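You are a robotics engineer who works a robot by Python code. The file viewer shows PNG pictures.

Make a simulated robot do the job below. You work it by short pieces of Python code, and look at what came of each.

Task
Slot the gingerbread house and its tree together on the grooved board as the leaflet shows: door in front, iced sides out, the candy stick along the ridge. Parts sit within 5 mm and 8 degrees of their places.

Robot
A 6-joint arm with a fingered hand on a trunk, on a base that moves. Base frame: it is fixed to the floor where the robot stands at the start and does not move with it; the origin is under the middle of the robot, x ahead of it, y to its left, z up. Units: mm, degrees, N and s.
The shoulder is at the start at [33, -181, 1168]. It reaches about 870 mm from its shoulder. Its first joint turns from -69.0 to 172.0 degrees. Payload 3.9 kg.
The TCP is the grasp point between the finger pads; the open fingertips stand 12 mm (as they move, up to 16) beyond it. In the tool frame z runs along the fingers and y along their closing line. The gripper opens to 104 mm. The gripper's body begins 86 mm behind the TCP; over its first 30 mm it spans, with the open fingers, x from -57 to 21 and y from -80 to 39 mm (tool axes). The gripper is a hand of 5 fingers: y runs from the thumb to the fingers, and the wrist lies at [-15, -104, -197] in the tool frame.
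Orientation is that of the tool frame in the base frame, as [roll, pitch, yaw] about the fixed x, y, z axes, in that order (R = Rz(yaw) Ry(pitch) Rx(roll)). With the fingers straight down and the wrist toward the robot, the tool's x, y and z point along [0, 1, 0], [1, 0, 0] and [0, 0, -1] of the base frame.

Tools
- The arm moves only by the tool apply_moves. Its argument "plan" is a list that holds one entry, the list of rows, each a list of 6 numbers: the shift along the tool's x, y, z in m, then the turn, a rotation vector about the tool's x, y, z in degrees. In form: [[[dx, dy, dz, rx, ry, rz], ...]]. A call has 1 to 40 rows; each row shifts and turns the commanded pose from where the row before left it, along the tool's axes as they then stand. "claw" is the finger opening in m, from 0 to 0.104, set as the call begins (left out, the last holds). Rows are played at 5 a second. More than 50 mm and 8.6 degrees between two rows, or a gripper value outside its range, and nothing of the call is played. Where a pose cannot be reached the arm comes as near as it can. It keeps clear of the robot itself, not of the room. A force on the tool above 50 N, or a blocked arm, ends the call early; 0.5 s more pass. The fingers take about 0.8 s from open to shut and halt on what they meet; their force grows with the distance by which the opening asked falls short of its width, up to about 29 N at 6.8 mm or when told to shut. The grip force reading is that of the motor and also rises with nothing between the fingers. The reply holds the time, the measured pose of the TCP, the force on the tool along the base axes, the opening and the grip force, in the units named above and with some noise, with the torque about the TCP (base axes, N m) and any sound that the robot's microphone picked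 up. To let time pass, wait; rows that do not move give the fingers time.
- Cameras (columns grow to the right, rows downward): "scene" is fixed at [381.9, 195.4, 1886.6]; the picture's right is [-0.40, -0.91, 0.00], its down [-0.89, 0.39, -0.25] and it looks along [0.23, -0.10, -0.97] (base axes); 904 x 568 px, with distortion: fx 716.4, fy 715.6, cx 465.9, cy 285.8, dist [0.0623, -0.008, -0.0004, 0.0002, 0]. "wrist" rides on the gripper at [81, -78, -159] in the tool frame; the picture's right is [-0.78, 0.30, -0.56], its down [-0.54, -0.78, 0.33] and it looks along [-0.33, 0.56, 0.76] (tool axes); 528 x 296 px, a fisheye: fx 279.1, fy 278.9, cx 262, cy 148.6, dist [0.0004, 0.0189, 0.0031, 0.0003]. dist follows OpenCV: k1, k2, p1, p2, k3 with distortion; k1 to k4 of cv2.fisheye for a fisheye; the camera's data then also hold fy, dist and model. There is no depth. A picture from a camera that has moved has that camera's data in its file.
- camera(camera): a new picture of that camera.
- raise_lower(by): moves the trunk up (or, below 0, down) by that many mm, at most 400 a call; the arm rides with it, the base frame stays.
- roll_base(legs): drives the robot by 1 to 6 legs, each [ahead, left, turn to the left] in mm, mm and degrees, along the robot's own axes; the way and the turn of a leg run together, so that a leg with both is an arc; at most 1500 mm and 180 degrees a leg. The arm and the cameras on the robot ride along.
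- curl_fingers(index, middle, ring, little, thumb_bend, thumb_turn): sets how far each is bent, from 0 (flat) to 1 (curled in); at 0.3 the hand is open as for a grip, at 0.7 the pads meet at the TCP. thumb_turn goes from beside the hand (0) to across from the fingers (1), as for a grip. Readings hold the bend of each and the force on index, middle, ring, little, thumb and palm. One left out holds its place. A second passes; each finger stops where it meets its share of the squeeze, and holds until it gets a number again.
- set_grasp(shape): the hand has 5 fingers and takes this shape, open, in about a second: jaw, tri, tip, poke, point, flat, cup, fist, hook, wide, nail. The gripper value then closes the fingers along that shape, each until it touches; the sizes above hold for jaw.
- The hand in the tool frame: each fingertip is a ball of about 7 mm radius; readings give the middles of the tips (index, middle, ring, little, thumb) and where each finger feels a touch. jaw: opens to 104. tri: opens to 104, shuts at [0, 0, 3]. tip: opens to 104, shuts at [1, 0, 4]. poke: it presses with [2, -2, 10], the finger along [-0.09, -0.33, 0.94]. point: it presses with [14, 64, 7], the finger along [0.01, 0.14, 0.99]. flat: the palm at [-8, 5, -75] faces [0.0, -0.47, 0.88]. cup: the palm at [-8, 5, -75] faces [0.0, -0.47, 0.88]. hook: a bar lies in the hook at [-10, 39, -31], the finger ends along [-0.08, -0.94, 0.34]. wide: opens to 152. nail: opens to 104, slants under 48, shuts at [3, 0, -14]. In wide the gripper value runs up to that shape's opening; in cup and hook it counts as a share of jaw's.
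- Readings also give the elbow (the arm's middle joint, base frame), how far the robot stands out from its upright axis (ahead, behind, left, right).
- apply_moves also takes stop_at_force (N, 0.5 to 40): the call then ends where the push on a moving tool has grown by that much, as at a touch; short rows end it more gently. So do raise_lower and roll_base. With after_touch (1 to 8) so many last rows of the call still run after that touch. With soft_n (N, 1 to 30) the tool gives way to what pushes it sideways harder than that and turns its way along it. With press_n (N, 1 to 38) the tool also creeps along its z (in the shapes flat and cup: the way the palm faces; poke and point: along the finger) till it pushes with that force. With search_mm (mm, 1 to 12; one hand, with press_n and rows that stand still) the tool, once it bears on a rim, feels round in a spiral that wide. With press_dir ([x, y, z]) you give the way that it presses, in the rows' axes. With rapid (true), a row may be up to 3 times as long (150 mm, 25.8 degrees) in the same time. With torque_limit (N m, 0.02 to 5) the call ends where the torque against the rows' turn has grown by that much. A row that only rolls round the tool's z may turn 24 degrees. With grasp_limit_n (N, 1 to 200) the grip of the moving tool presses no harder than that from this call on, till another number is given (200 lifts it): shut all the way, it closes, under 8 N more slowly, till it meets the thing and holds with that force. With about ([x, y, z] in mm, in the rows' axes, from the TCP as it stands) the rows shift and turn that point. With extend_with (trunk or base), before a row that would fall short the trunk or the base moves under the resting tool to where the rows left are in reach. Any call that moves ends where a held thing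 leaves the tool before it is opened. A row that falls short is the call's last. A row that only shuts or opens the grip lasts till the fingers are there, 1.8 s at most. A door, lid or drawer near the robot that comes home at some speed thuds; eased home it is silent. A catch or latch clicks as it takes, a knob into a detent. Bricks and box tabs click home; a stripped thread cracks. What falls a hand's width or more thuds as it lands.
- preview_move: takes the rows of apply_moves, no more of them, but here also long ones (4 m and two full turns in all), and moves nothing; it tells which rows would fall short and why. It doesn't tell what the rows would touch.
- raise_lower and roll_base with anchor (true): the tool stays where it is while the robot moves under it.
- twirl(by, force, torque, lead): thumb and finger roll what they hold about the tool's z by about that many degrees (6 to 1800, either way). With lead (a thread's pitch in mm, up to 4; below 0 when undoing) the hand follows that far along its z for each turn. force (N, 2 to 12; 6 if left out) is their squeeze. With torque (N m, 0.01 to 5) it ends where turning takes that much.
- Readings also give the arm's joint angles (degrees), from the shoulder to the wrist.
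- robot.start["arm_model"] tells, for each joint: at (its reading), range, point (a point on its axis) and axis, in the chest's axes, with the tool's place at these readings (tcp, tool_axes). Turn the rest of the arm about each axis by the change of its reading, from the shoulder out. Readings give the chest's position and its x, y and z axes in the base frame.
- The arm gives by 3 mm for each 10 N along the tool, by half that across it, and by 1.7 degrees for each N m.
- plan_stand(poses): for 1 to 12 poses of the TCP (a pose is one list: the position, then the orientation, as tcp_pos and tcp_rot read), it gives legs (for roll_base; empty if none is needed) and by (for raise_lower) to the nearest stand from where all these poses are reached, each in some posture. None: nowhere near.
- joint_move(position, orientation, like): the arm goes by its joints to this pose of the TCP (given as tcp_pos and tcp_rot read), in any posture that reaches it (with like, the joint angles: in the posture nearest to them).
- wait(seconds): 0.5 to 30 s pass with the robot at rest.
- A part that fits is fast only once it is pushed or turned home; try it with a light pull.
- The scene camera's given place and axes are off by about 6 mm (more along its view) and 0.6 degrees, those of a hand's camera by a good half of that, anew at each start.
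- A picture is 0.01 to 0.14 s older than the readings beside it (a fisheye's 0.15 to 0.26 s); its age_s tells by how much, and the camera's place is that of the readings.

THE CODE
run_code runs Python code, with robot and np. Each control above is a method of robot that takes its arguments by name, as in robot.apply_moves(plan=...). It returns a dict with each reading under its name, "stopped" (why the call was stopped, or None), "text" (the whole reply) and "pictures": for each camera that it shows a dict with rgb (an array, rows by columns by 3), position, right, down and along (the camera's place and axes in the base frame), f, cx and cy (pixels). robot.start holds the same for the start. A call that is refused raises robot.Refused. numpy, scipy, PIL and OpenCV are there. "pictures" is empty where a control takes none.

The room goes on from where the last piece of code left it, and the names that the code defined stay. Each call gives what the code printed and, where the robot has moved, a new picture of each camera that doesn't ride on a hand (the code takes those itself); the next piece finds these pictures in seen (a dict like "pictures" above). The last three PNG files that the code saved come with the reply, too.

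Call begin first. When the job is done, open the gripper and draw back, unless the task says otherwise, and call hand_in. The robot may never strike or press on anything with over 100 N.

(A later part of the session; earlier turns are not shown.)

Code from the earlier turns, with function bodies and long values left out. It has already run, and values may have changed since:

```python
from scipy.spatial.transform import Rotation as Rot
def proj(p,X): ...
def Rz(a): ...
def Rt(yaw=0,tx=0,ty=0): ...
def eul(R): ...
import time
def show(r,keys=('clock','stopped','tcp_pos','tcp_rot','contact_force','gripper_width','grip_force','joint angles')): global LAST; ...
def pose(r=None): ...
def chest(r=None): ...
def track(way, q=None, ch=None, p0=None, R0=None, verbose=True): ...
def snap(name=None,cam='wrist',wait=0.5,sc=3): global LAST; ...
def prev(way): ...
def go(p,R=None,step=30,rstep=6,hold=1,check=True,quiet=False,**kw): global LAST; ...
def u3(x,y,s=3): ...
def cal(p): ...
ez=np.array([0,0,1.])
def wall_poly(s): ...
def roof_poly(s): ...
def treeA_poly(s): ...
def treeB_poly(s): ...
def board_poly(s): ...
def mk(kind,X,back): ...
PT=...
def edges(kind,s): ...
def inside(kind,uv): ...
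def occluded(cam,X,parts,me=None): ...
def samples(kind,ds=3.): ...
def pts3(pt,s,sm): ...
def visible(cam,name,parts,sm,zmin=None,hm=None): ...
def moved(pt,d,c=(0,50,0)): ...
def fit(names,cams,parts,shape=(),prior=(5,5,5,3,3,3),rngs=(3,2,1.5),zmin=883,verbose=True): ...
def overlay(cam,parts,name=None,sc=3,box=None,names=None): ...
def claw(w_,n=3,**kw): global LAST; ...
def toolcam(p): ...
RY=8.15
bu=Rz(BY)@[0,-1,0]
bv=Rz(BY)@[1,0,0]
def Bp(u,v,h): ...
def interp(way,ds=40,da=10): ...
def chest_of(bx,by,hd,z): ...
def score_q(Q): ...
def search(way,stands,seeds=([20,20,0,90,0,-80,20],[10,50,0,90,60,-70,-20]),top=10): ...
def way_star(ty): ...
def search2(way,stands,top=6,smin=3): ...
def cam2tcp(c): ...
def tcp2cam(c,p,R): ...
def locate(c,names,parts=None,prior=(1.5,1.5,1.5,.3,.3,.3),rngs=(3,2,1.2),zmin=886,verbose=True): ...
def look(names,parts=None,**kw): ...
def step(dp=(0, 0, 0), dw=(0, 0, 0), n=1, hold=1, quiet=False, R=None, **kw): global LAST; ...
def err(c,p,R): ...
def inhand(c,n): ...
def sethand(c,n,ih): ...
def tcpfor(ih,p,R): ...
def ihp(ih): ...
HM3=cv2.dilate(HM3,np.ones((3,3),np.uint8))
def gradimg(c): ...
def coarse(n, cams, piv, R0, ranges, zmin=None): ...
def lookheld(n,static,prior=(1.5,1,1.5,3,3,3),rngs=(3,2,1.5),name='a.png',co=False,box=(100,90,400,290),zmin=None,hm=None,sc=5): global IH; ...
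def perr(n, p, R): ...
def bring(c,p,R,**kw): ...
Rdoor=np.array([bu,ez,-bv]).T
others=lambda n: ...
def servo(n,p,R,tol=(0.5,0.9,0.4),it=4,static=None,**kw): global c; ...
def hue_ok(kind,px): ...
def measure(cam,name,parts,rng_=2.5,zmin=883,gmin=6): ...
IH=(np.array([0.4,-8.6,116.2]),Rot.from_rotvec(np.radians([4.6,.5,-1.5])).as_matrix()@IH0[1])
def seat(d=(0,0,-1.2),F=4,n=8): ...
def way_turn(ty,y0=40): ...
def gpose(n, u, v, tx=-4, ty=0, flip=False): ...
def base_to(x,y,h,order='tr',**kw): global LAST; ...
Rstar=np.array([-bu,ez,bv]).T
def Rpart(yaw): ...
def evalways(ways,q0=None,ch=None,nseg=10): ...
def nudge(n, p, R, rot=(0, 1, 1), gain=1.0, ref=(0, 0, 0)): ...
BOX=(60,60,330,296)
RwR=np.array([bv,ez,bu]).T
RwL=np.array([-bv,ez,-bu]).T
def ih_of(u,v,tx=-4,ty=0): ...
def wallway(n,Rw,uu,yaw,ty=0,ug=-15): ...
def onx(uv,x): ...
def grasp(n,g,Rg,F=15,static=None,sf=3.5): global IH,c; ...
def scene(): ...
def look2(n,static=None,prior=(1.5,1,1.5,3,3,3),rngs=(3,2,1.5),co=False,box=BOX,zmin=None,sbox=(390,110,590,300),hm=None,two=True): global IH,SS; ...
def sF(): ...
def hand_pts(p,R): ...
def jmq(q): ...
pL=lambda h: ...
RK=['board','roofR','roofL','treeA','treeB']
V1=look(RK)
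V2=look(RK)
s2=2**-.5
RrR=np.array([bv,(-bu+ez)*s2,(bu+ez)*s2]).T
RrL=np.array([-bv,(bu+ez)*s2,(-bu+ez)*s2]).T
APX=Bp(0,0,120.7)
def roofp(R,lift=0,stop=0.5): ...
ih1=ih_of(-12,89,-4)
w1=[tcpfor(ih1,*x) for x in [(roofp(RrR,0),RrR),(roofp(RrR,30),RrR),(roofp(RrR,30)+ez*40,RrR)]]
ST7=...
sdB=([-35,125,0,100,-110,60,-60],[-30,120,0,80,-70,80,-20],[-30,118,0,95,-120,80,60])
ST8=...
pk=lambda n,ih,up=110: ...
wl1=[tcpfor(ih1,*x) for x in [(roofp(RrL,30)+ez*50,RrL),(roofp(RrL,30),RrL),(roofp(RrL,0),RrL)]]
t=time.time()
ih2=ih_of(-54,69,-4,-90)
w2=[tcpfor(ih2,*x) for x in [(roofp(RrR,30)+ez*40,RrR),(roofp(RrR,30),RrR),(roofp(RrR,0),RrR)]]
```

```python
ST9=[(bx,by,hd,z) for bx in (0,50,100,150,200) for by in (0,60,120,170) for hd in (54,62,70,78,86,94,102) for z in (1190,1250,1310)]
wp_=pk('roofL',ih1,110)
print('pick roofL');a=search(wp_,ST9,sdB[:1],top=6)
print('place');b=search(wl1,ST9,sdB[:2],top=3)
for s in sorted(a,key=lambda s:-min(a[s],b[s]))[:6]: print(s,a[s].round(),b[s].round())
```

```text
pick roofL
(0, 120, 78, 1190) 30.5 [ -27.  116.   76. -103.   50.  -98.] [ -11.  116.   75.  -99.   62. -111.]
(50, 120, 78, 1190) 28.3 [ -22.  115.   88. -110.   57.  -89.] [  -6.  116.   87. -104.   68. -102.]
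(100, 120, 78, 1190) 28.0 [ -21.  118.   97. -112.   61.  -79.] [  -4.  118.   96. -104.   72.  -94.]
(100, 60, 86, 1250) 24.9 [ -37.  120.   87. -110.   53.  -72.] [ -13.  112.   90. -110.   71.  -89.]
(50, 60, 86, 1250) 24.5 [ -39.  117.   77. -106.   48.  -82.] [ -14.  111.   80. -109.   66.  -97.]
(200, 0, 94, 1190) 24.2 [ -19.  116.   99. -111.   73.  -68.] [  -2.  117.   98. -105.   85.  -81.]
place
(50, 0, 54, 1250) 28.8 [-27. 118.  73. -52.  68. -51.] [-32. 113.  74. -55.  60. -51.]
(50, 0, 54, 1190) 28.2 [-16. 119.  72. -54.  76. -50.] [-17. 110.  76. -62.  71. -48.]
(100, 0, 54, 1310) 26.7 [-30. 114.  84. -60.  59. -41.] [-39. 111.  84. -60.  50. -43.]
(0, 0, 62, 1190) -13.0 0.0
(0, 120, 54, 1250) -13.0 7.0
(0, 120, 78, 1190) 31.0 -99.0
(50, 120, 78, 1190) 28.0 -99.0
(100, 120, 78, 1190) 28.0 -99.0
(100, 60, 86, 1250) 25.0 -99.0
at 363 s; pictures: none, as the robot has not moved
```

```python
VV=[V1]
for P,yw in [((736,150,1050),-93),((712,200,1050),-50),((682,235,1050),-10)]:
    go(P,Rt(yw,-4),step=25,rstep=5,quiet=True);VV.append(look(RK))
fit(['door','star','wallL','wallR'],VV[:3],PT,prior=(.5,.3,.5,1,.5,.3),zmin=886)
perr('door',Bp(0,-40,0),Rdoor);perr('star',Bp(0,40,0),Rstar);perr('wallL',Bp(44,0,0),RwR);perr('wallR',Bp(-44,0,0),RwL)
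base_to(80,110,78,order='tr')
LAST=robot.raise_lower(by=-30);show(LAST,('stopped','tcp_pos','chest position','joint angles'))
g,Rg=gpose('roofL',-12,88,tx=-4)
way=[(g+[0,0,45],Rg),(g,Rg),(g+[0,0,120],Rg)]
track(way);print(prev(way)['text'])
claw(26)
go(*way[0],step=20)
c=look(list(PT));print(err(c,*way[0]));overlay(c,PT,'a.png');
```

```text
locate n 240 med 0.07 d [-0.26 -1.52  1.18  0.07 -0.03  0.11] tcp [ 737.44  148.92 1048.6 ] vs read [-0.26 -2.08  0.5 ] [0.04 0.1  0.01]
locate n 344 med 0.13 d [-0.5  -0.23  0.52 -0.01 -0.14  0.12] tcp [ 710.99  197.79 1052.2 ] vs read [-0.11 -0.51  0.3 ] [-0.21  0.1   0.09]
locate n 453 med 0.17 d [ 1.2   0.48  0.92 -0.03  0.02 -0.02] tcp [ 682.13  234.24 1049.67] vs read [ 0.13 -1.96 -0.13] [-0.03  0.02  0.01]
n 607 med 0.16
  door d [-0.39  0.01  0.06  0.53  0.02  0.03] sd [0.27 0.3  0.4  0.54 0.39 0.28]
  star d [ 0.71 -0.07 -0.39 -0.24 -0.45  0.09] sd [0.17 0.23 0.12 0.12 0.1  0.16]
  wallL d [-0.9  -0.13 -0.25  0.21 -0.18  0.05] sd [0.14 0.27 0.32 0.73 0.31 0.23]
  wallR d [ 0.84 -0.08 -0.04  0.08  0.43 -0.11] sd [0.11 0.26 0.15 0.35 0.16 0.19]
part err uvn [ -1.09 -15.51  -0.27] rot [ 0.49  0.04 -0.11]
part err uvn [  0.29 -15.53  -0.14] rot [-0.22 -0.35  0.11]
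part err uvn [-0.59 -2.02 -1.48] rot [ 0.69 -1.05 -0.  ]
part err uvn [ 0.78 -1.72  0.4 ] rot [-0.03 -0.92  0.03]
{'stopped': None, 'tcp_pos': [627.3, 390.3, 1048.8], 'tcp_rot': [176.0, -0.2, 99.0], 'robot x, y, heading': [84.2, 106.6, 78.2], 'chest position': [80.4, 86.1, 1251.8], 'joint angles': [-13.6, 118.2, 0.0, 110.5, -112.6, 71.4, -74.4], 'contact_force': [0.1, 0.3, 0.2]}
{'stopped': None, 'tcp_pos': [626.3, 390.5, 1020.3], 'chest position': [80.4, 91.9, 1219.9], 'joint angles': [-10.0, 115.4, 0.0, 111.7, -114.1, 74.3, -75.7]}
[ 710.33  424.52 1001.46] margin 25 err 0.0 [ -25.  122.   90. -106.   57.  -84.]
[710.33 424.52 956.46] margin 23 err 0.0 [ -34.  124.   89. -108.   50.  -77.]
[ 710.33  424.52 1076.46] margin 24 err 0.0 [ -14.  122.   89. -101.   64.  -94.]
every row is in reach
fingertips at the last pose, as now bent (base frame): [[725.0, 436.0, 1073.0], [727.0, 418.0, 1073.0], [703.0, 398.0, 1131.0], [704.0, 387.0, 1137.0], [695.0, 422.0, 1072.0]]
w 23.4 F 0.0 [0.0, 0.1, 0.0, 0.0, 0.0, 0.0] [[9.1, 19.9, 4.9], [-9.3, 20.3, 4.1], [-24.4, -6.9, -56.3], [-36.2, -8.6, -62.2], [-0.7, -21.0, 2.6]] [0.0, 0.2, 0.0] None
{'clock': 377.0, 'stopped': None, 'tcp_pos': [710.6, 424.2, 1001.1], 'tcp_rot': [176.3, 0.1, 98.2], 'contact_force': [0.3, 1.1, -0.3], 'gripper_width': 23.4, 'grip_force': 0.0, 'joint angles': [-23.9, 121.4, 0.0, 91.4, -106.5, 57.8, -84.2]}
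locate n 157 med 0.12 d [ 0.09  0.94  0.65  0.03 -0.1   0.06] tcp [ 710.57  422.75 1000.53] vs read [-0.23 -1.75 -0.27] [-0.13 -0.12 -0.06]
(array([-0.24,  1.77,  0.93]), array([ 0.28, -0.2 ,  0.02]))
at 378 s; pictures: scene, a.png
```

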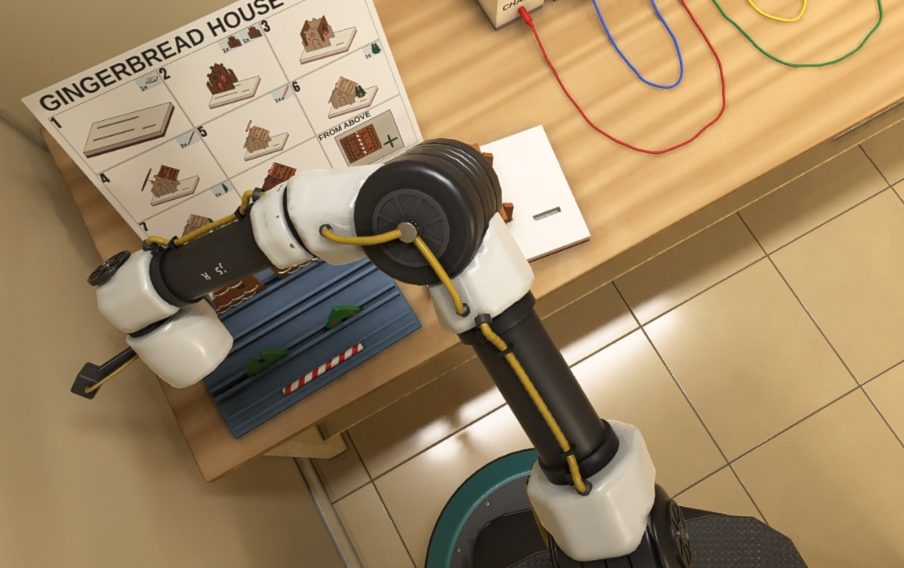

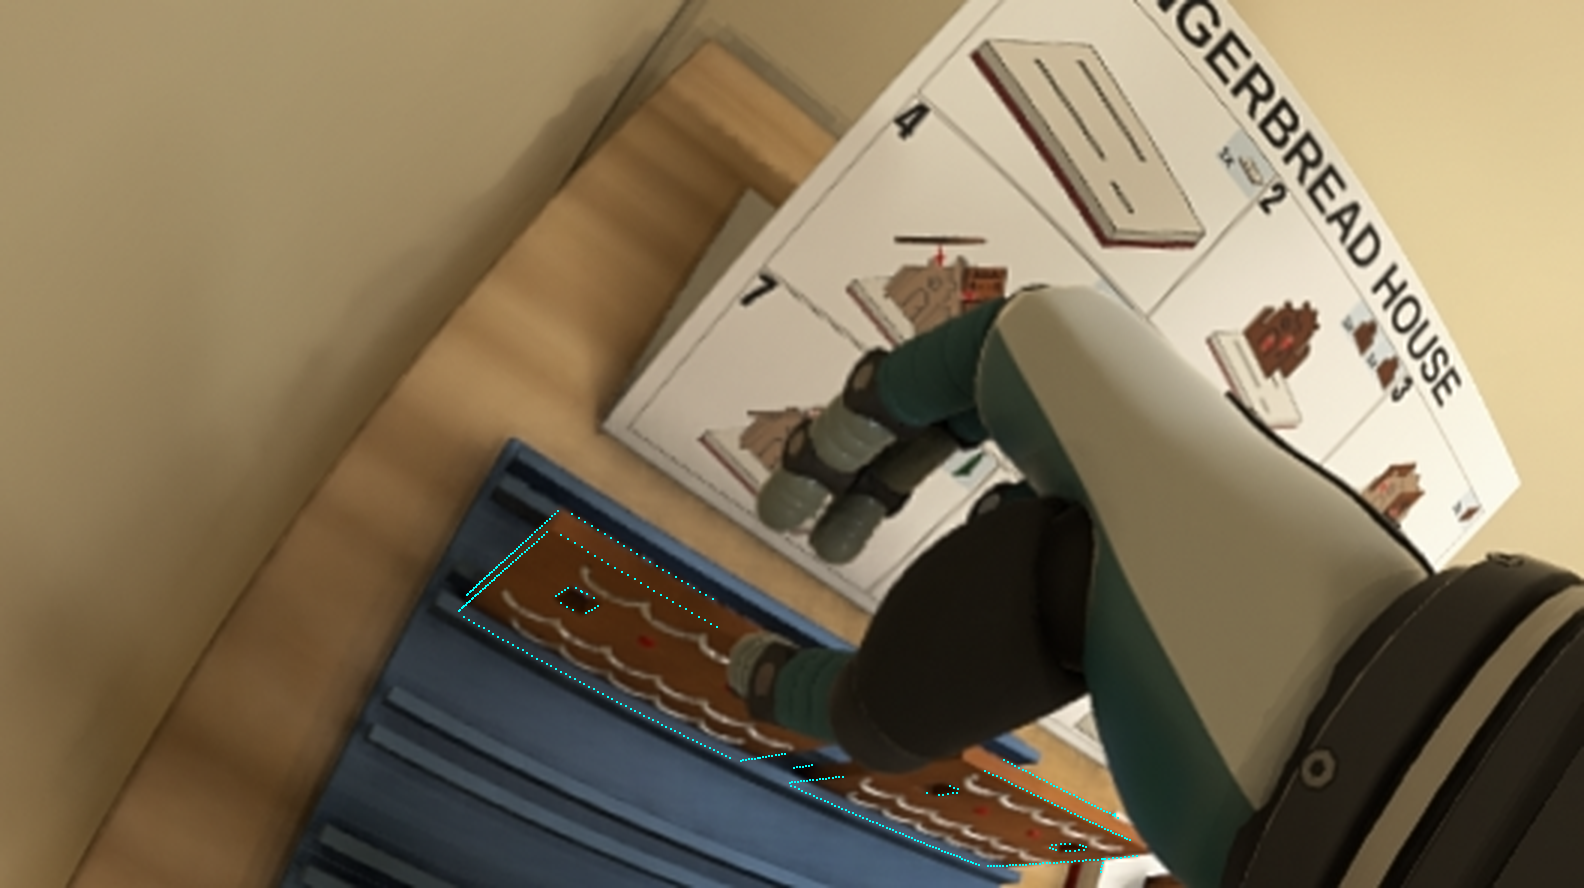

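```python
g,Rg=gpose('roofL',-16,90,tx=-4)
grasp('roofL',g,Rg,F=25)
step((0,0,20),n=4,stop_at_force=6);step((0,0,25),n=2)
c=lookheld('roofL',others('roofL'),co=True,box=BOX)
go(*tcpfor(IH,np.r_[PT['roofL']['p'][:2]-[20,30],985],Rpart(RY)),step=20)
ih1=IH
wl1=[tcpfor(IH,*x) for x in [(roofp(RrL,30)+ez*50,RrL),(roofp(RrL,30),RrL),(roofp(RrL,0),RrL)]]
# where is the tool after a base move?
def after(s):
    chp,chR=chest();p_,R_=pose();c2p,c2R=chest_of(*s);b0=LAST['robot x, y, heading'];dR=Rz(s[2]-b0[2])
    return dR@(p_-[b0[0],b0[1],0])+[s[0],s[1],s[3]-chp[2]],dR@R_
for s in [(50,0,54,1250),(60,60,54,1250),(100,120,48,1250),(60,120,50,1250),(40,170,42,1250)]:
    p_,R_=after(s);print(s,p_)
    sc,Q=evalways([[(p_,R_),(np.r_[p_[:2]*.5+wl1[0][0][:2]*.5,1100],Rt(-60,20))]+wl1],ch=chest_of(*s));print(sc,Q)
```

```text
{'stopped': None, 'tcp_pos': [709.9, 429.3, 960.6], 'tcp_rot': [176.0, -0.3, 98.2], 'contact_force': [0.1, 0.3, -0.5], 'mean force': [-0.03, 0.34, 0.07], 'gripper_width': 23.4, 'grip_force': 0.1}
[0.0, 0.0, 0.0, 0.0, 0.0, 0.1]
locate n 75 med 0.12 d [ 0.53  0.39  0.51 -0.05 -0.09  0.01] tcp [709.82 428.41 961.03] vs read [ 0.02 -0.89  0.53] [-0.03 -0.17 -0.02]
[-0.05  0.07 -2.57] [-0.24 -0.02 -0.03]
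w 11.1 F 0.0 [0.0, 0.1, 0.0, 0.1, 0.1, 0.0] [[9.1, 13.1, 4.6], [-10.0, 12.7, 4.0], [-24.4, -6.9, -56.3], [-36.4, -7.3, -61.0], [0.0, -15.1, 3.2]] [-0.1, -0.6, 0.0] None
w 0.9 F 24.7 [15.0, 10.9, 0.0, 0.0, 26.0, 0.0] [[13.3, 4.8, 3.5], [-12.4, 6.1, 2.8], [-25.4, -5.6, -63.8], [-36.5, -6.5, -68.9], [1.7, -10.2, 3.2]] [0.5, 0.6, 0.3] None
locate n 25 med 0.09 d [ 0.1  -0.41  0.1  -0.08 -0.01  0.02] tcp [709.32 429.27 958.32] vs read [1.32 1.07 0.02] [ 0.03 -0.09  0.1 ]
inhand [-17.36  -5.39  92.08] rot [ 3.95 -0.32  0.13]
{'stopped': None, 'tcp_pos': [708.0, 430.6, 978.3], 'tcp_rot': [176.1, -0.3, 98.2], 'contact_force': [0.1, 0.2, -1.5], 'mean force': None, 'gripper_width': 0.3, 'grip_force': 25.0}
{'stopped': None, 'tcp_pos': [707.8, 430.6, 1002.0], 'tcp_rot': [176.1, -0.3, 98.2], 'contact_force': [-0.4, -0.1, -0.4], 'mean force': None, 'gripper_width': 1.6, 'grip_force': 24.9}
locate n 96 med 0.14 d [ 0.28  0.28 -0.05  0.02 -0.02  0.06] tcp [ 708.31  429.83 1002.93] vs read [ 0.61 -0.67  0.93] [-0.06 -0.02  0.  ]
coarse (np.float64(5.0), np.float64(-2.0), np.float64(-4.5))
n 57 med 0.32
  roofL d [ 0.41 -0.24  0.56  0.06 -0.83 -0.37] sd [0.31 0.88 0.53 0.4  0.48 0.3 ]
inhand [-21.35 -12.16  90.73] rot [ 8.87 -2.18 -3.45]
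{'clock': 389.9, 'stopped': None, 'tcp_pos': [683.9, 392.0, 1078.0], 'tcp_rot': [171.1, -2.1, 94.8], 'contact_force': [-0.3, -0.6, -0.9], 'gripper_width': 2.3, 'grip_force': 24.6, 'joint angles': [-0.4, 111.2, 0.0, 104.9, -117.0, 80.7, -84.2]}
(50, 0, 54, 1250) [ 713.96   15.65 1107.2 ]
[19.81] [[-36.83 118.17   0.    71.76 -51.53  62.12 -47.66]]
(60, 60, 54, 1250) [ 723.96   75.65 1107.2 ]
[16.48] [[-16.32 100.11   0.    75.56 -75.56  75.59 -44.07]]
(100, 120, 48, 1250) [ 761.96   66.16 1107.2 ]
[-99.] [[ -4.83  91.24   0.    83.97 -88.13  84.08 -41.46]]
(60, 120, 50, 1250) [ 723.44   89.29 1107.2 ]
[7.84] [[ -9.49  94.73   0.    74.24 -82.35  81.04 -49.25]]
(40, 170, 42, 1250) [ 692.71   47.26 1107.2 ]
[22.85] [[-38.3  116.33   0.    65.54 -50.21  64.07 -65.71]]
at 390 s; pictures: scene, a.png
```

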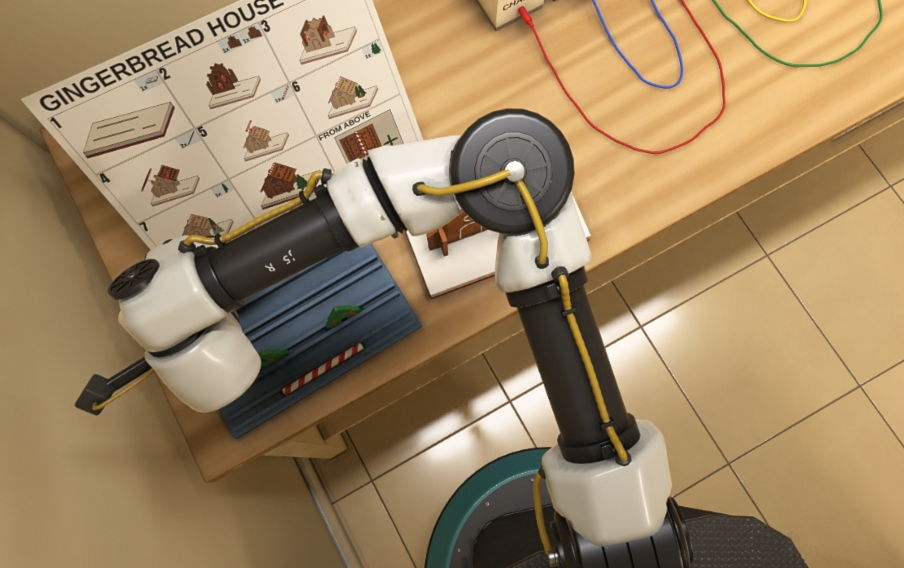

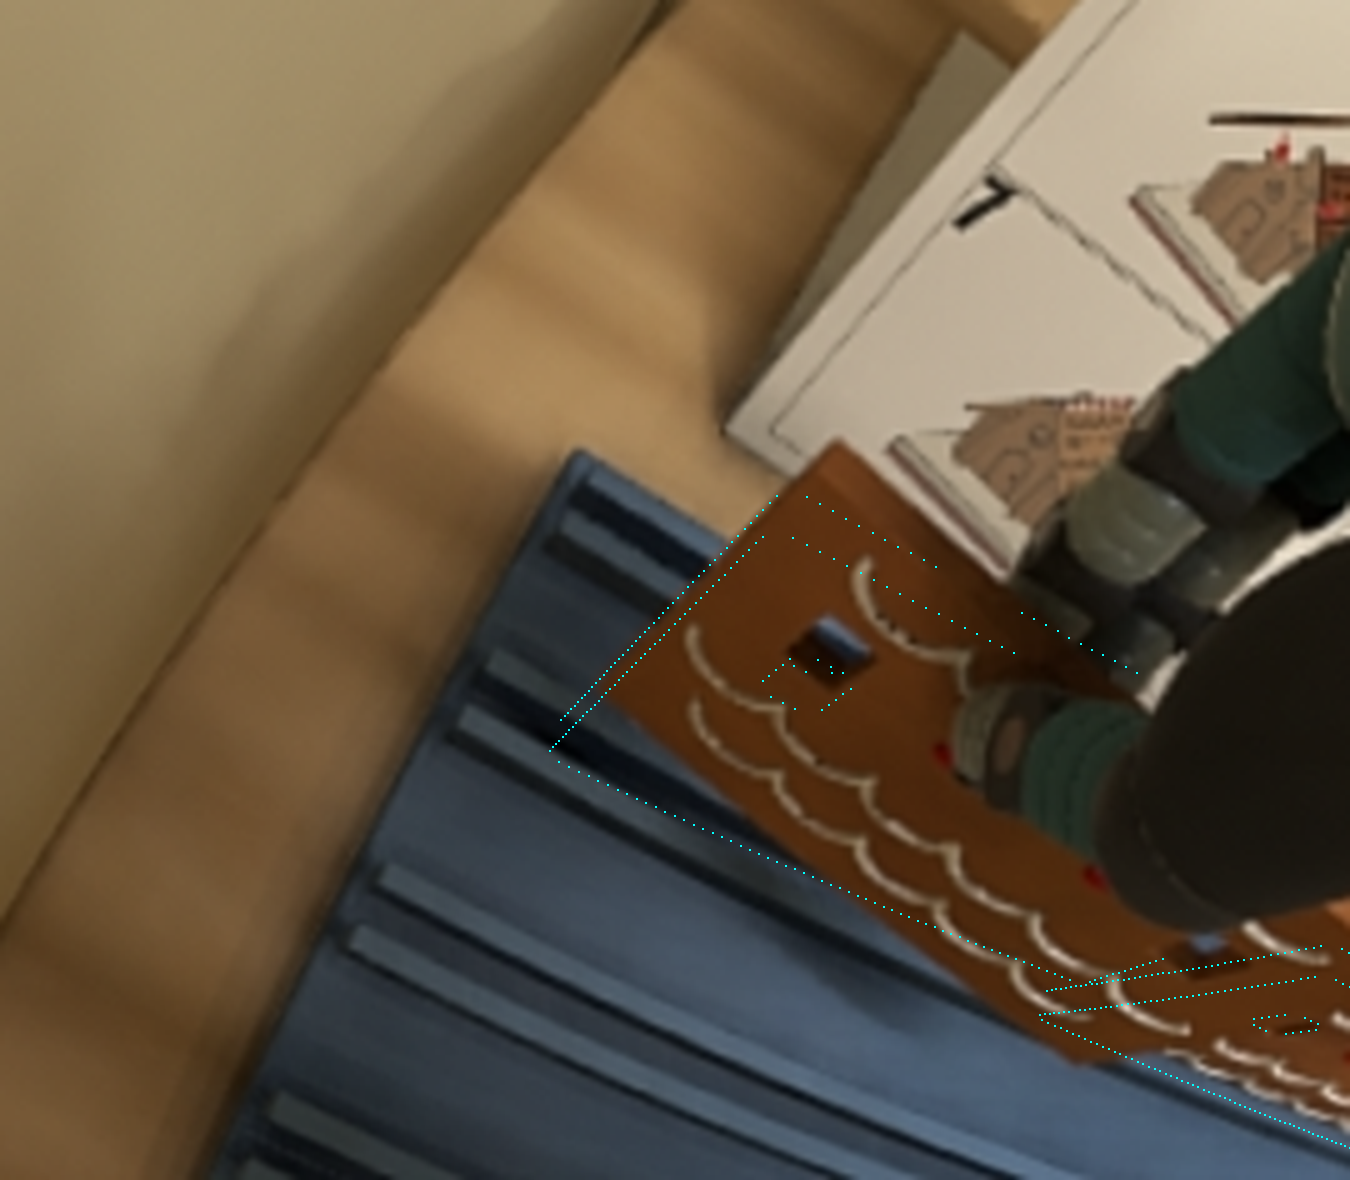

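```python
def fing():
    r=LAST;print(r['fingertips'],r['finger forces'],r.get('touch'),r['grip_force'])
LAST=robot.wait(seconds=0.5);fing()
def refit(n,ih,ranges,static=None,box=BOX,name='a.png',piv=(0,0,3)):
    global c,IH
    c=cal(snap());c['hm']=HM3;sethand(c,n,ih)
    c=locate(c,static or others(n));sethand(c,n,ih);p_,R_=cam2tcp(c)
    coarse(n,[c],p_+R_@piv,R_,ranges)
    fit([n],[c],PT,prior=(2,1.5,2,3,3,3),zmin=None,rngs=(4,3,2,1.5));IH=inhand(c,n);ihp(IH);overlay(c,PT,name,5,box)
refit('roofL',ih_of(-16,90,-4),[np.arange(-8,8.1,2),np.arange(-6,6.1,2),np.arange(-20,20.1,2)])
```

```text
[[2.3, 6.4, 3.6], [-9.8, 8.9, 2.8], [-25.3, -3.5, -66.1], [-37.4, -4.6, -70.6], [-3.8, -9.0, 1.5]] [23.3, 20.5, 0.0, 0.0, 24.5, 0.0] [[-1.2, 4.3, 2.5], [-6.1, 7.1, 2.6], None, None, [-4.1, -3.4, 2.4]] 25.1
locate n 216 med 0.13 d [ 0.11  0.14  0.11  0.01  0.04 -0.04] tcp [ 683.31  392.29 1077.93] vs read [-0.59  0.29 -0.07] [ 0.08 -0.    0.02]
coarse (np.float64(6.0), np.float64(-6.0), np.float64(-4.0))
n 37 med 0.39
  roofL d [ 0.95 -0.05  1.    0.56  0.53 -2.23] sd [0.54 1.24 0.66 0.81 0.58 0.82]
inhand [-24.91 -14.1   89.09] rot [ 9.53 -3.85 -4.15]
at 391 s; pictures: scene, a.png
```

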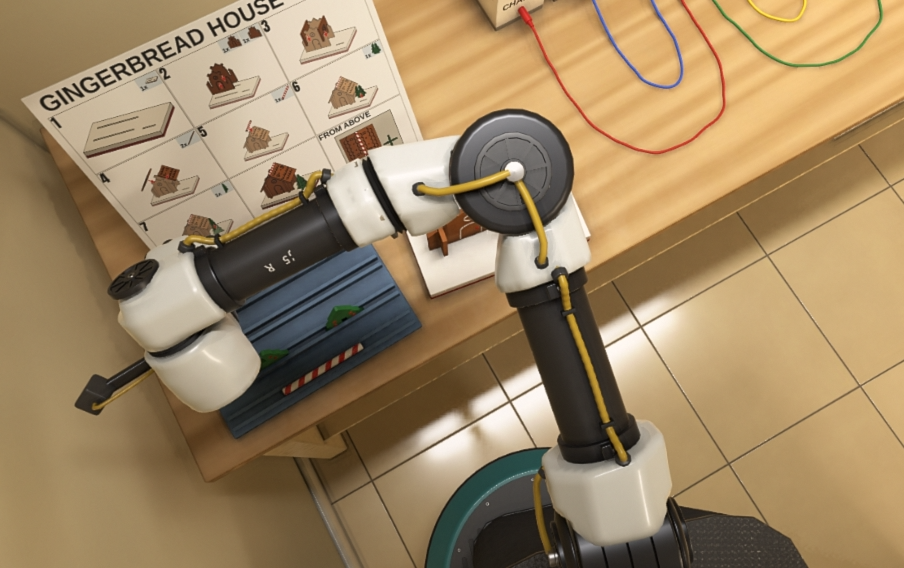

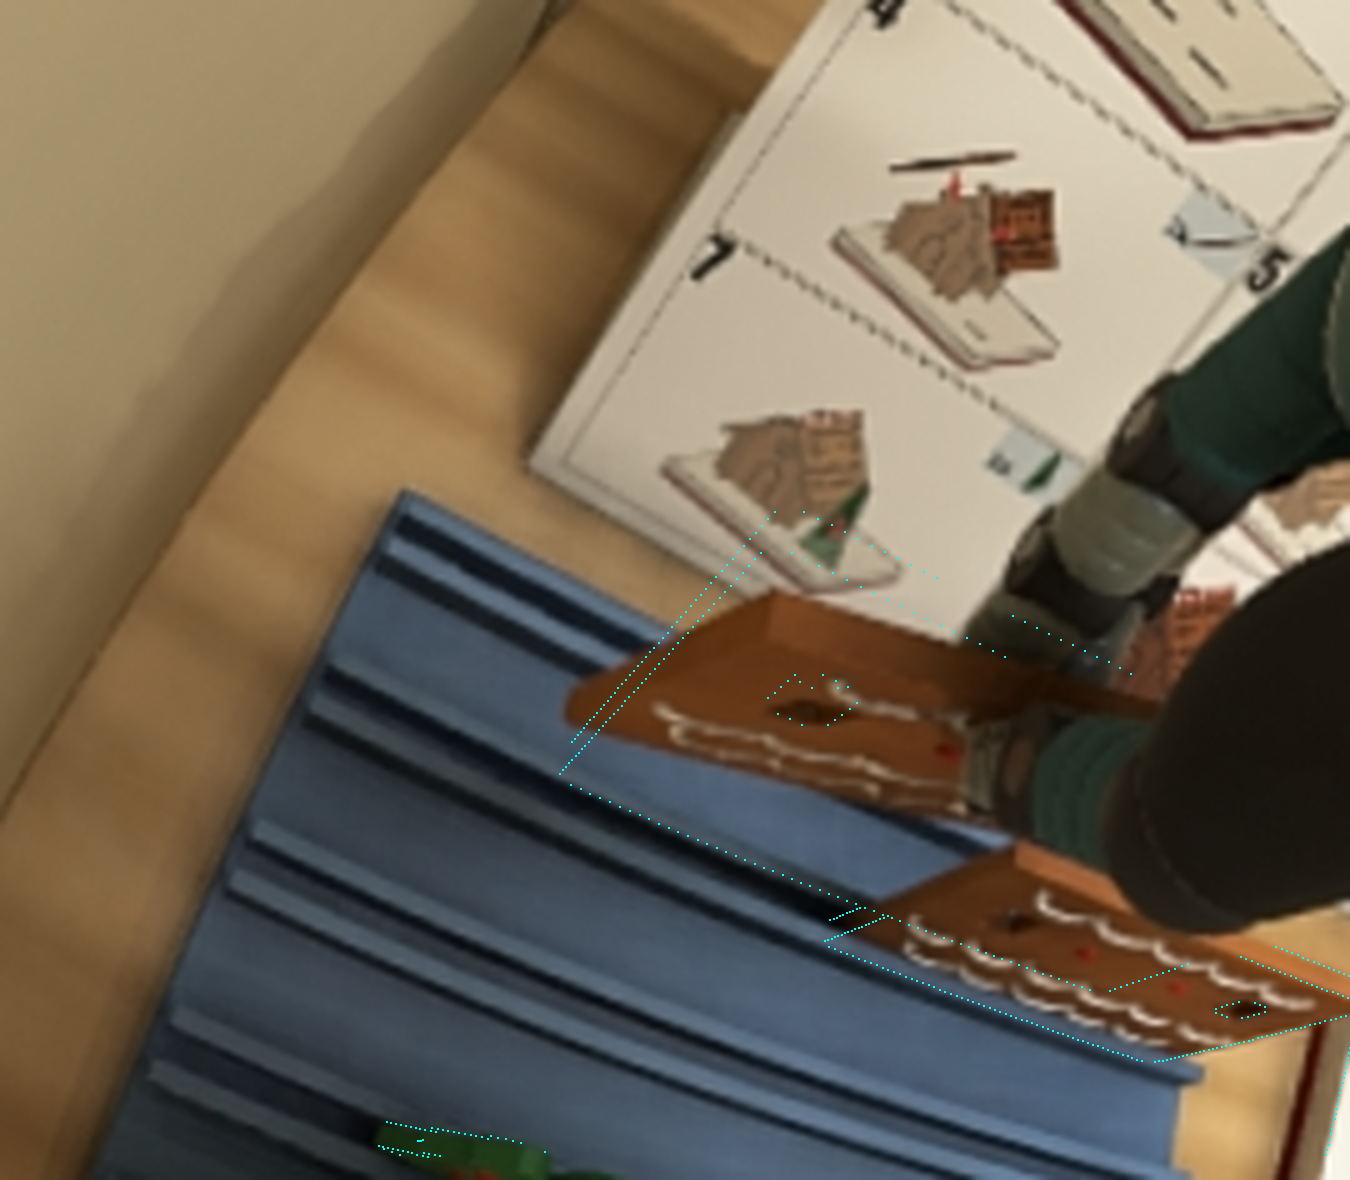

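```python
c=snap('w.png',sc=3)
s=scene()
from PIL import Image
Image.fromarray(s['rgb']).crop((200,20,520,260)).resize((1280,960),Image.LANCZOS).save('s.png')
print(fing())
```

```text
[[2.4, 2.6, 3.7], [-7.0, 5.4, 1.9], [-25.3, -3.5, -66.1], [-37.4, -4.6, -70.6], [-4.3, -11.8, 3.0]] [29.9, 30.5, 0.1, 0.0, 25.9, 0.1] [[-0.6, 4.9, 2.8], [-3.7, 6.3, 3.0], None, None, [-2.7, -6.8, 2.7]] 25.6
None
at 391 s; pictures: scene, w.png, s.png
```

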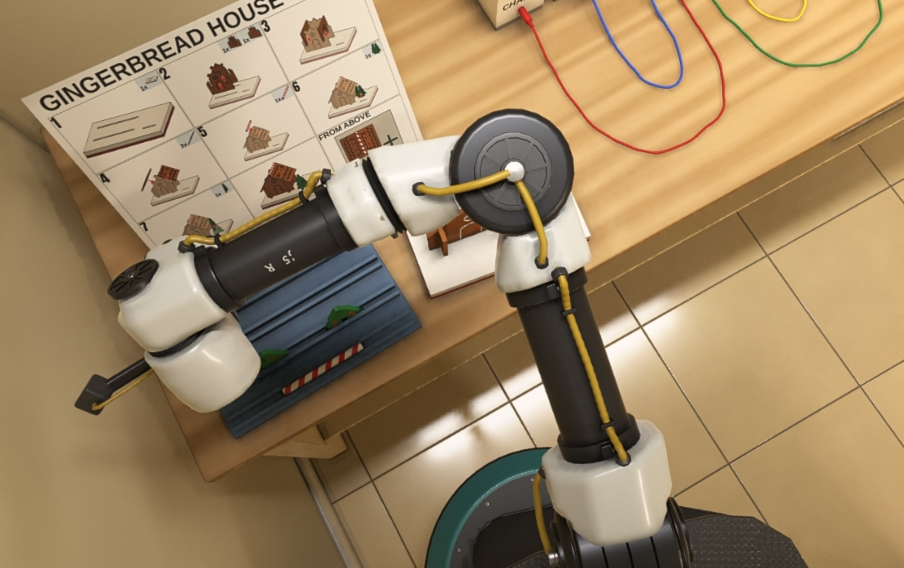

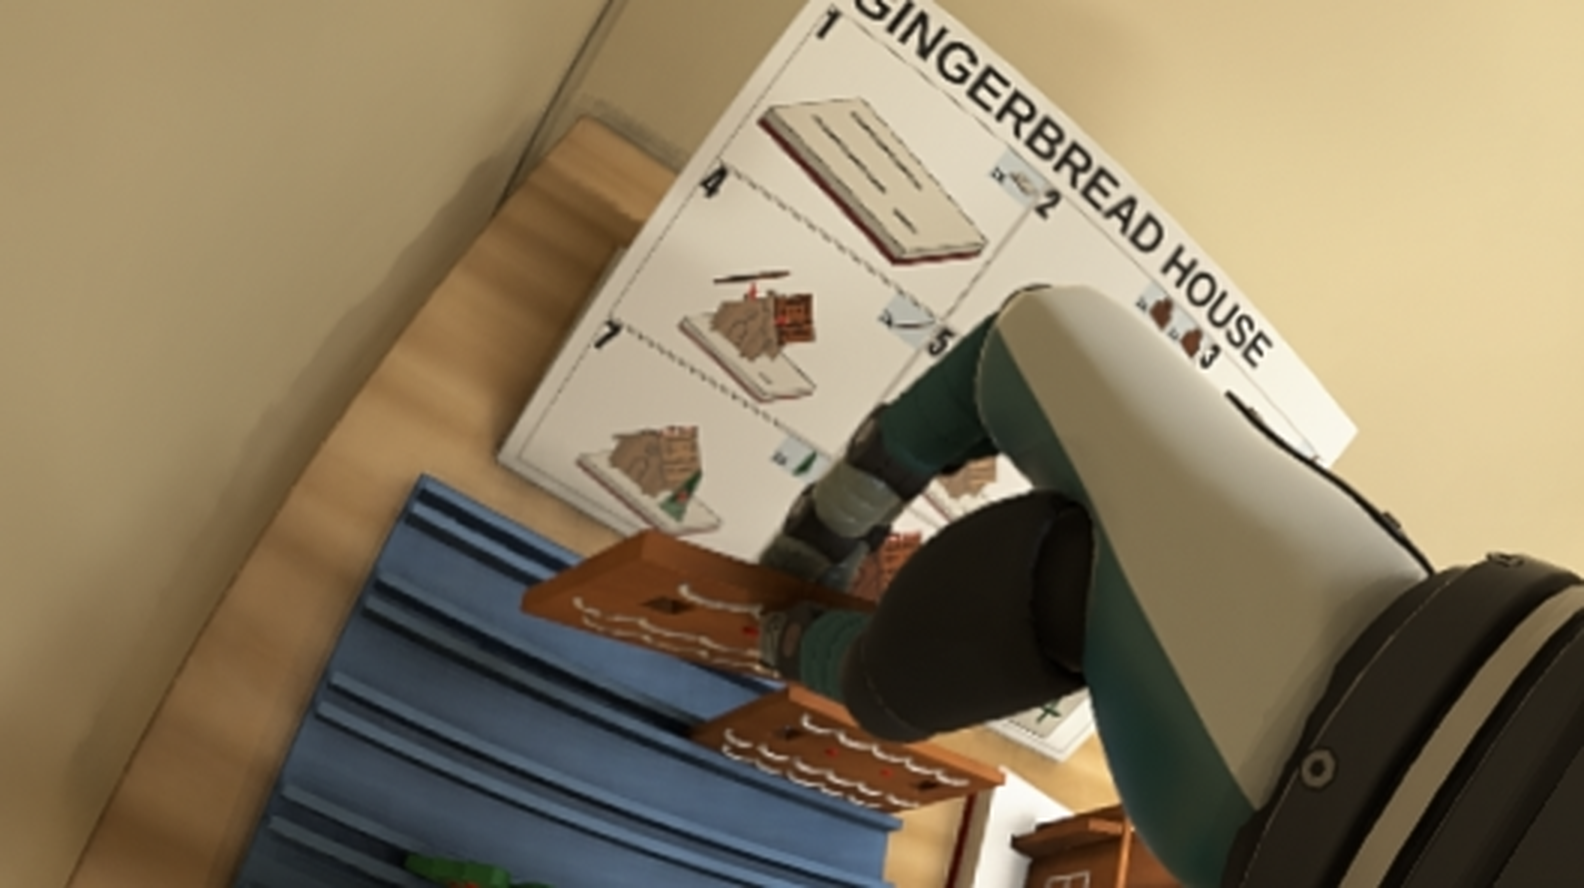

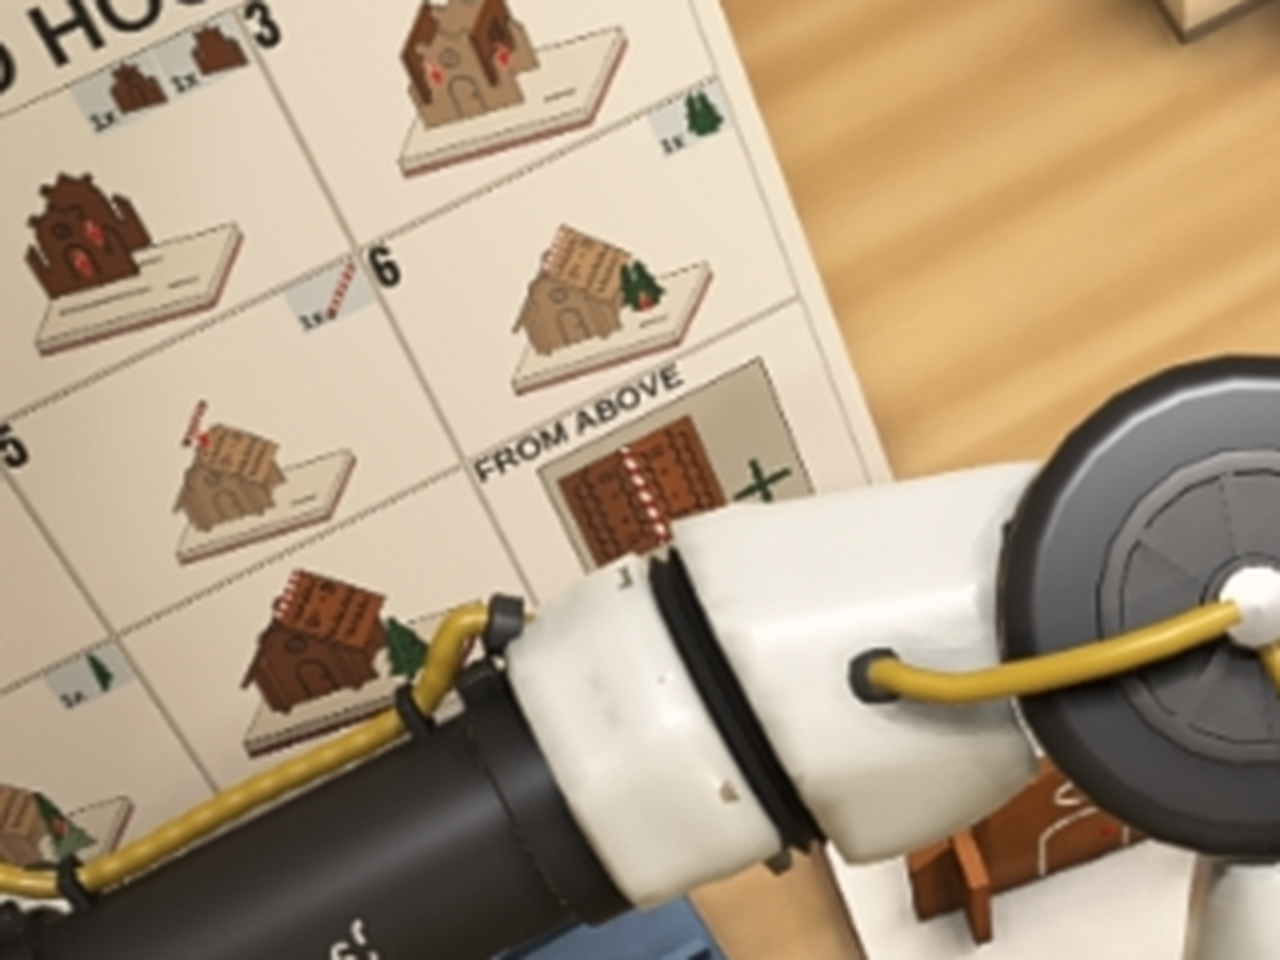

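```python
from scipy.optimize import least_squares
c=cal(snap());c['hm']=HM3
c=locate(c,[k for k in PT if k!='roofL'])
p_,R_=cam2tcp(c)
ih0=ih_of(-16,90,-4,0)
pts=[((-61.5,99,3.3),(645,560)),((-61.5,99,-3.3),(650,533)),((-61.5,0,3.3),(523,605)),((-40,67,3.3),(668,603))]
def mk(x):
    Rr=Rot.from_rotvec(np.radians(x[3:])).as_matrix();piv=np.array([-3,-3,3.])
    return piv+Rr@(ih0[0]-piv)+x[:3],Rr@ih0[1]
def res(x):
    ih=mk(x);r=[]
    for X,uv in pts:
        W=p_+R_@(ih[0]+ih[1]@X);r+=list(np.ravel(proj(c,W[None]))-np.ravel(u3(*uv)))
    tips=np.array(LAST['fingertips'],float);mid=((tips[0]+tips[1])/2+tips[4])/2
    loc=ih[1].T@(mid-ih[0]);r+=[loc[2]/0.7,(loc[0]+16)/5,(loc[1]-90)/3]
    return np.array(r)
o=least_squares(res,[0,-3,0,0,0,-15]);print(o.x,o.fun)
IH=mk(o.x);ihp(IH);sethand(c,'roofL',IH)
overlay(c,PT,'a.png',5,(120,120,360,296))
fit(['roofL'],[c],PT,prior=(2,1.5,2,3,3,3),zmin=None,rngs=(3,2,1.5));IH=inhand(c,'roofL');ihp(IH)
overlay(c,PT,'b.png',5,(120,120,360,296))
fing()
```

```text
locate n 211 med 0.15 d [ 0.33  0.13  0.45  0.04  0.06 -0.04] tcp [ 683.52  392.05 1077.75] vs read [-0.38  0.05 -0.25] [0.09 0.03 0.01]
[ -6.27  -2.84   1.52  -8.91   0.67 -12.2 ] [-0.67  0.35  0.1  -0.63 -0.42 -0.31  0.92  0.79  0.25 -0.48  0.21]
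inhand [-20.07   7.84  93.09] rot [ -4.92   0.24 -12.21]
n 109 med 0.14
  roofL d [-0.85  0.6   0.16 -1.52  0.02  0.37] sd [0.4  1.23 0.33 0.15 0.32 0.3 ]
inhand [-19.87   6.23  92.61] rot [ -3.45  -0.29 -12.21]
[[2.4, 2.6, 3.7], [-7.0, 5.4, 1.9], [-25.3, -3.5, -66.1], [-37.4, -4.6, -70.6], [-4.3, -11.8, 3.0]] [30.7, 28.6, 0.0, 0.1, 26.0, 0.1] [[0.1, 4.3, 3.6], [-3.9, 6.2, 2.7], None, None, [-2.9, -6.5, 3.2]] 24.9
at 392 s; pictures: scene, a.png, b.png
```

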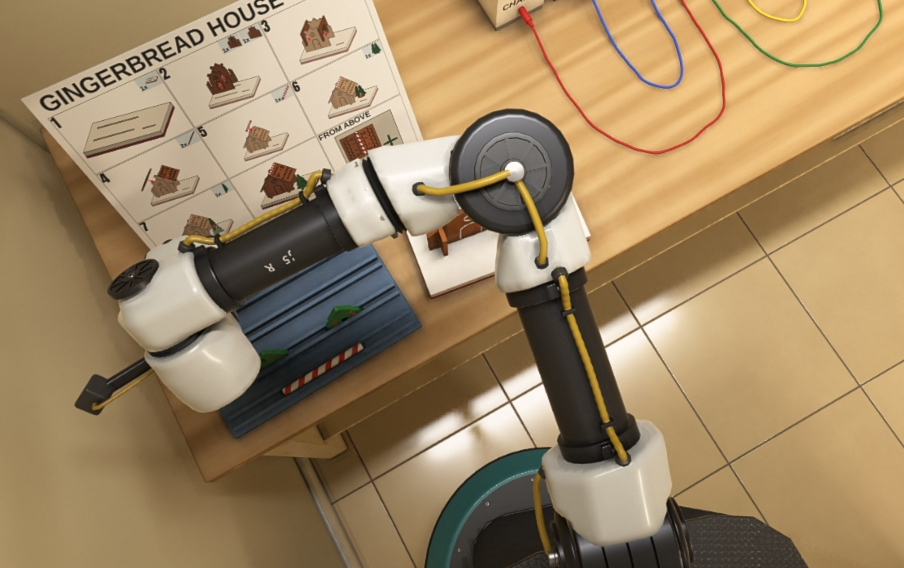

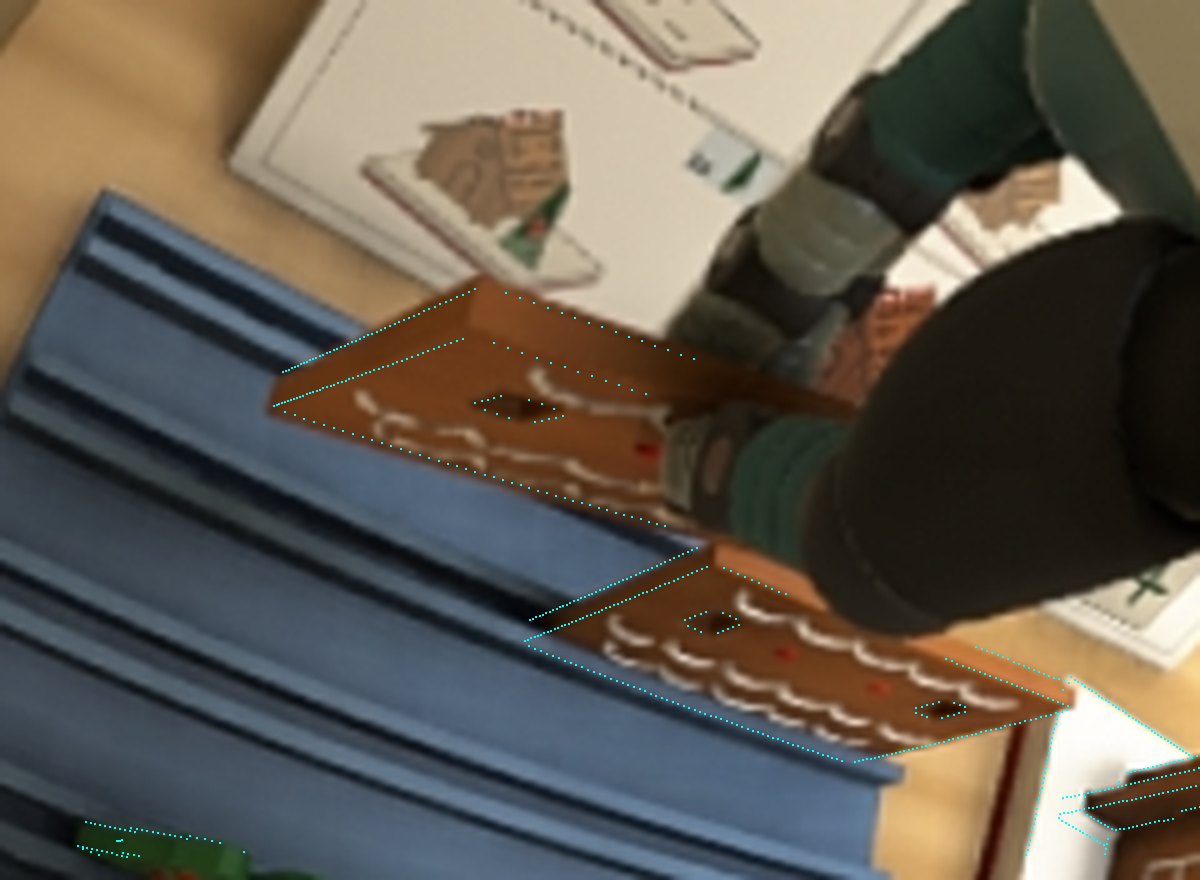

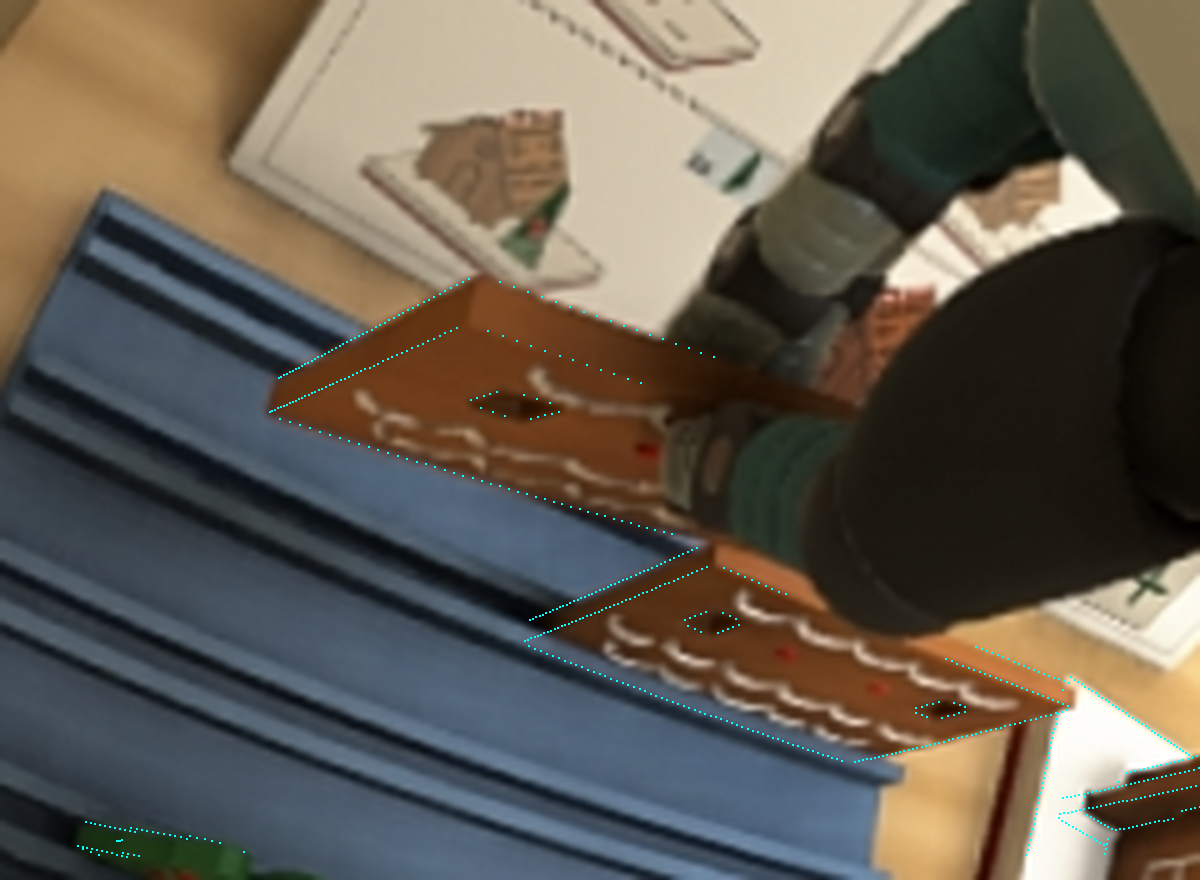

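```python
pRL=np.array([712.77,412.75,866]);RRL=Rpart(RY)
ez=np.array([0,0,1.])
g,Rg=tcpfor(IH,pRL+ez*35,RRL);print(g,eul(Rg))
go(g,Rg,step=12,rstep=2,hold=2)
c=lookheld('roofL',others('roofL'),co=True,box=(120,120,360,296));perr('roofL',pRL,RRL);fing()
```

```text
[713.55 432.74 993.79] [-176.55    0.07   85.93]
{'clock': 394.8, 'stopped': None, 'tcp_pos': [711.4, 435.6, 994.0], 'tcp_rot': [-176.6, -0.4, 85.9], 'contact_force': [-1.2, 0.5, -0.4], 'gripper_width': 1.8, 'grip_force': 24.7, 'joint angles': [-32.8, 127.4, 0.0, 80.3, -87.4, 56.7, -85.4]}
locate n 21 med 0.12 d [ 0.38 -0.72  0.05 -0.02 -0.06 -0.01] tcp [713.3  435.02 994.96] vs read [ 1.9  -0.38  0.96] [-0.08 -0.04 -0.02]
coarse (np.float64(2.0), np.float64(-1.0), np.float64(-3.0))
n 38 med 0.54
  roofL d [-0.23 -0.18  1.52  0.9  -0.89 -1.32] sd [0.76 0.97 0.36 0.43 0.64 0.87]
inhand [-20.09   3.11  92.6 ] rot [ -2.09   0.46 -14.37]
part err uvn [-3.18 36.26  2.77] rot [-1.1   2.09 -1.22]
[[8.3, 4.8, 3.1], [-6.0, 5.1, 2.2], [-25.3, -3.5, -66.1], [-37.4, -4.6, -70.6], [2.2, -10.9, 3.3]] [13.8, 11.1, 0.0, 0.1, 25.0, 0.0] [[8.6, 1.2, 4.0], [-6.6, 0.7, 2.2], None, None, [1.8, -5.9, 3.1]] 24.7
at 395 s; pictures: scene, a.png
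```

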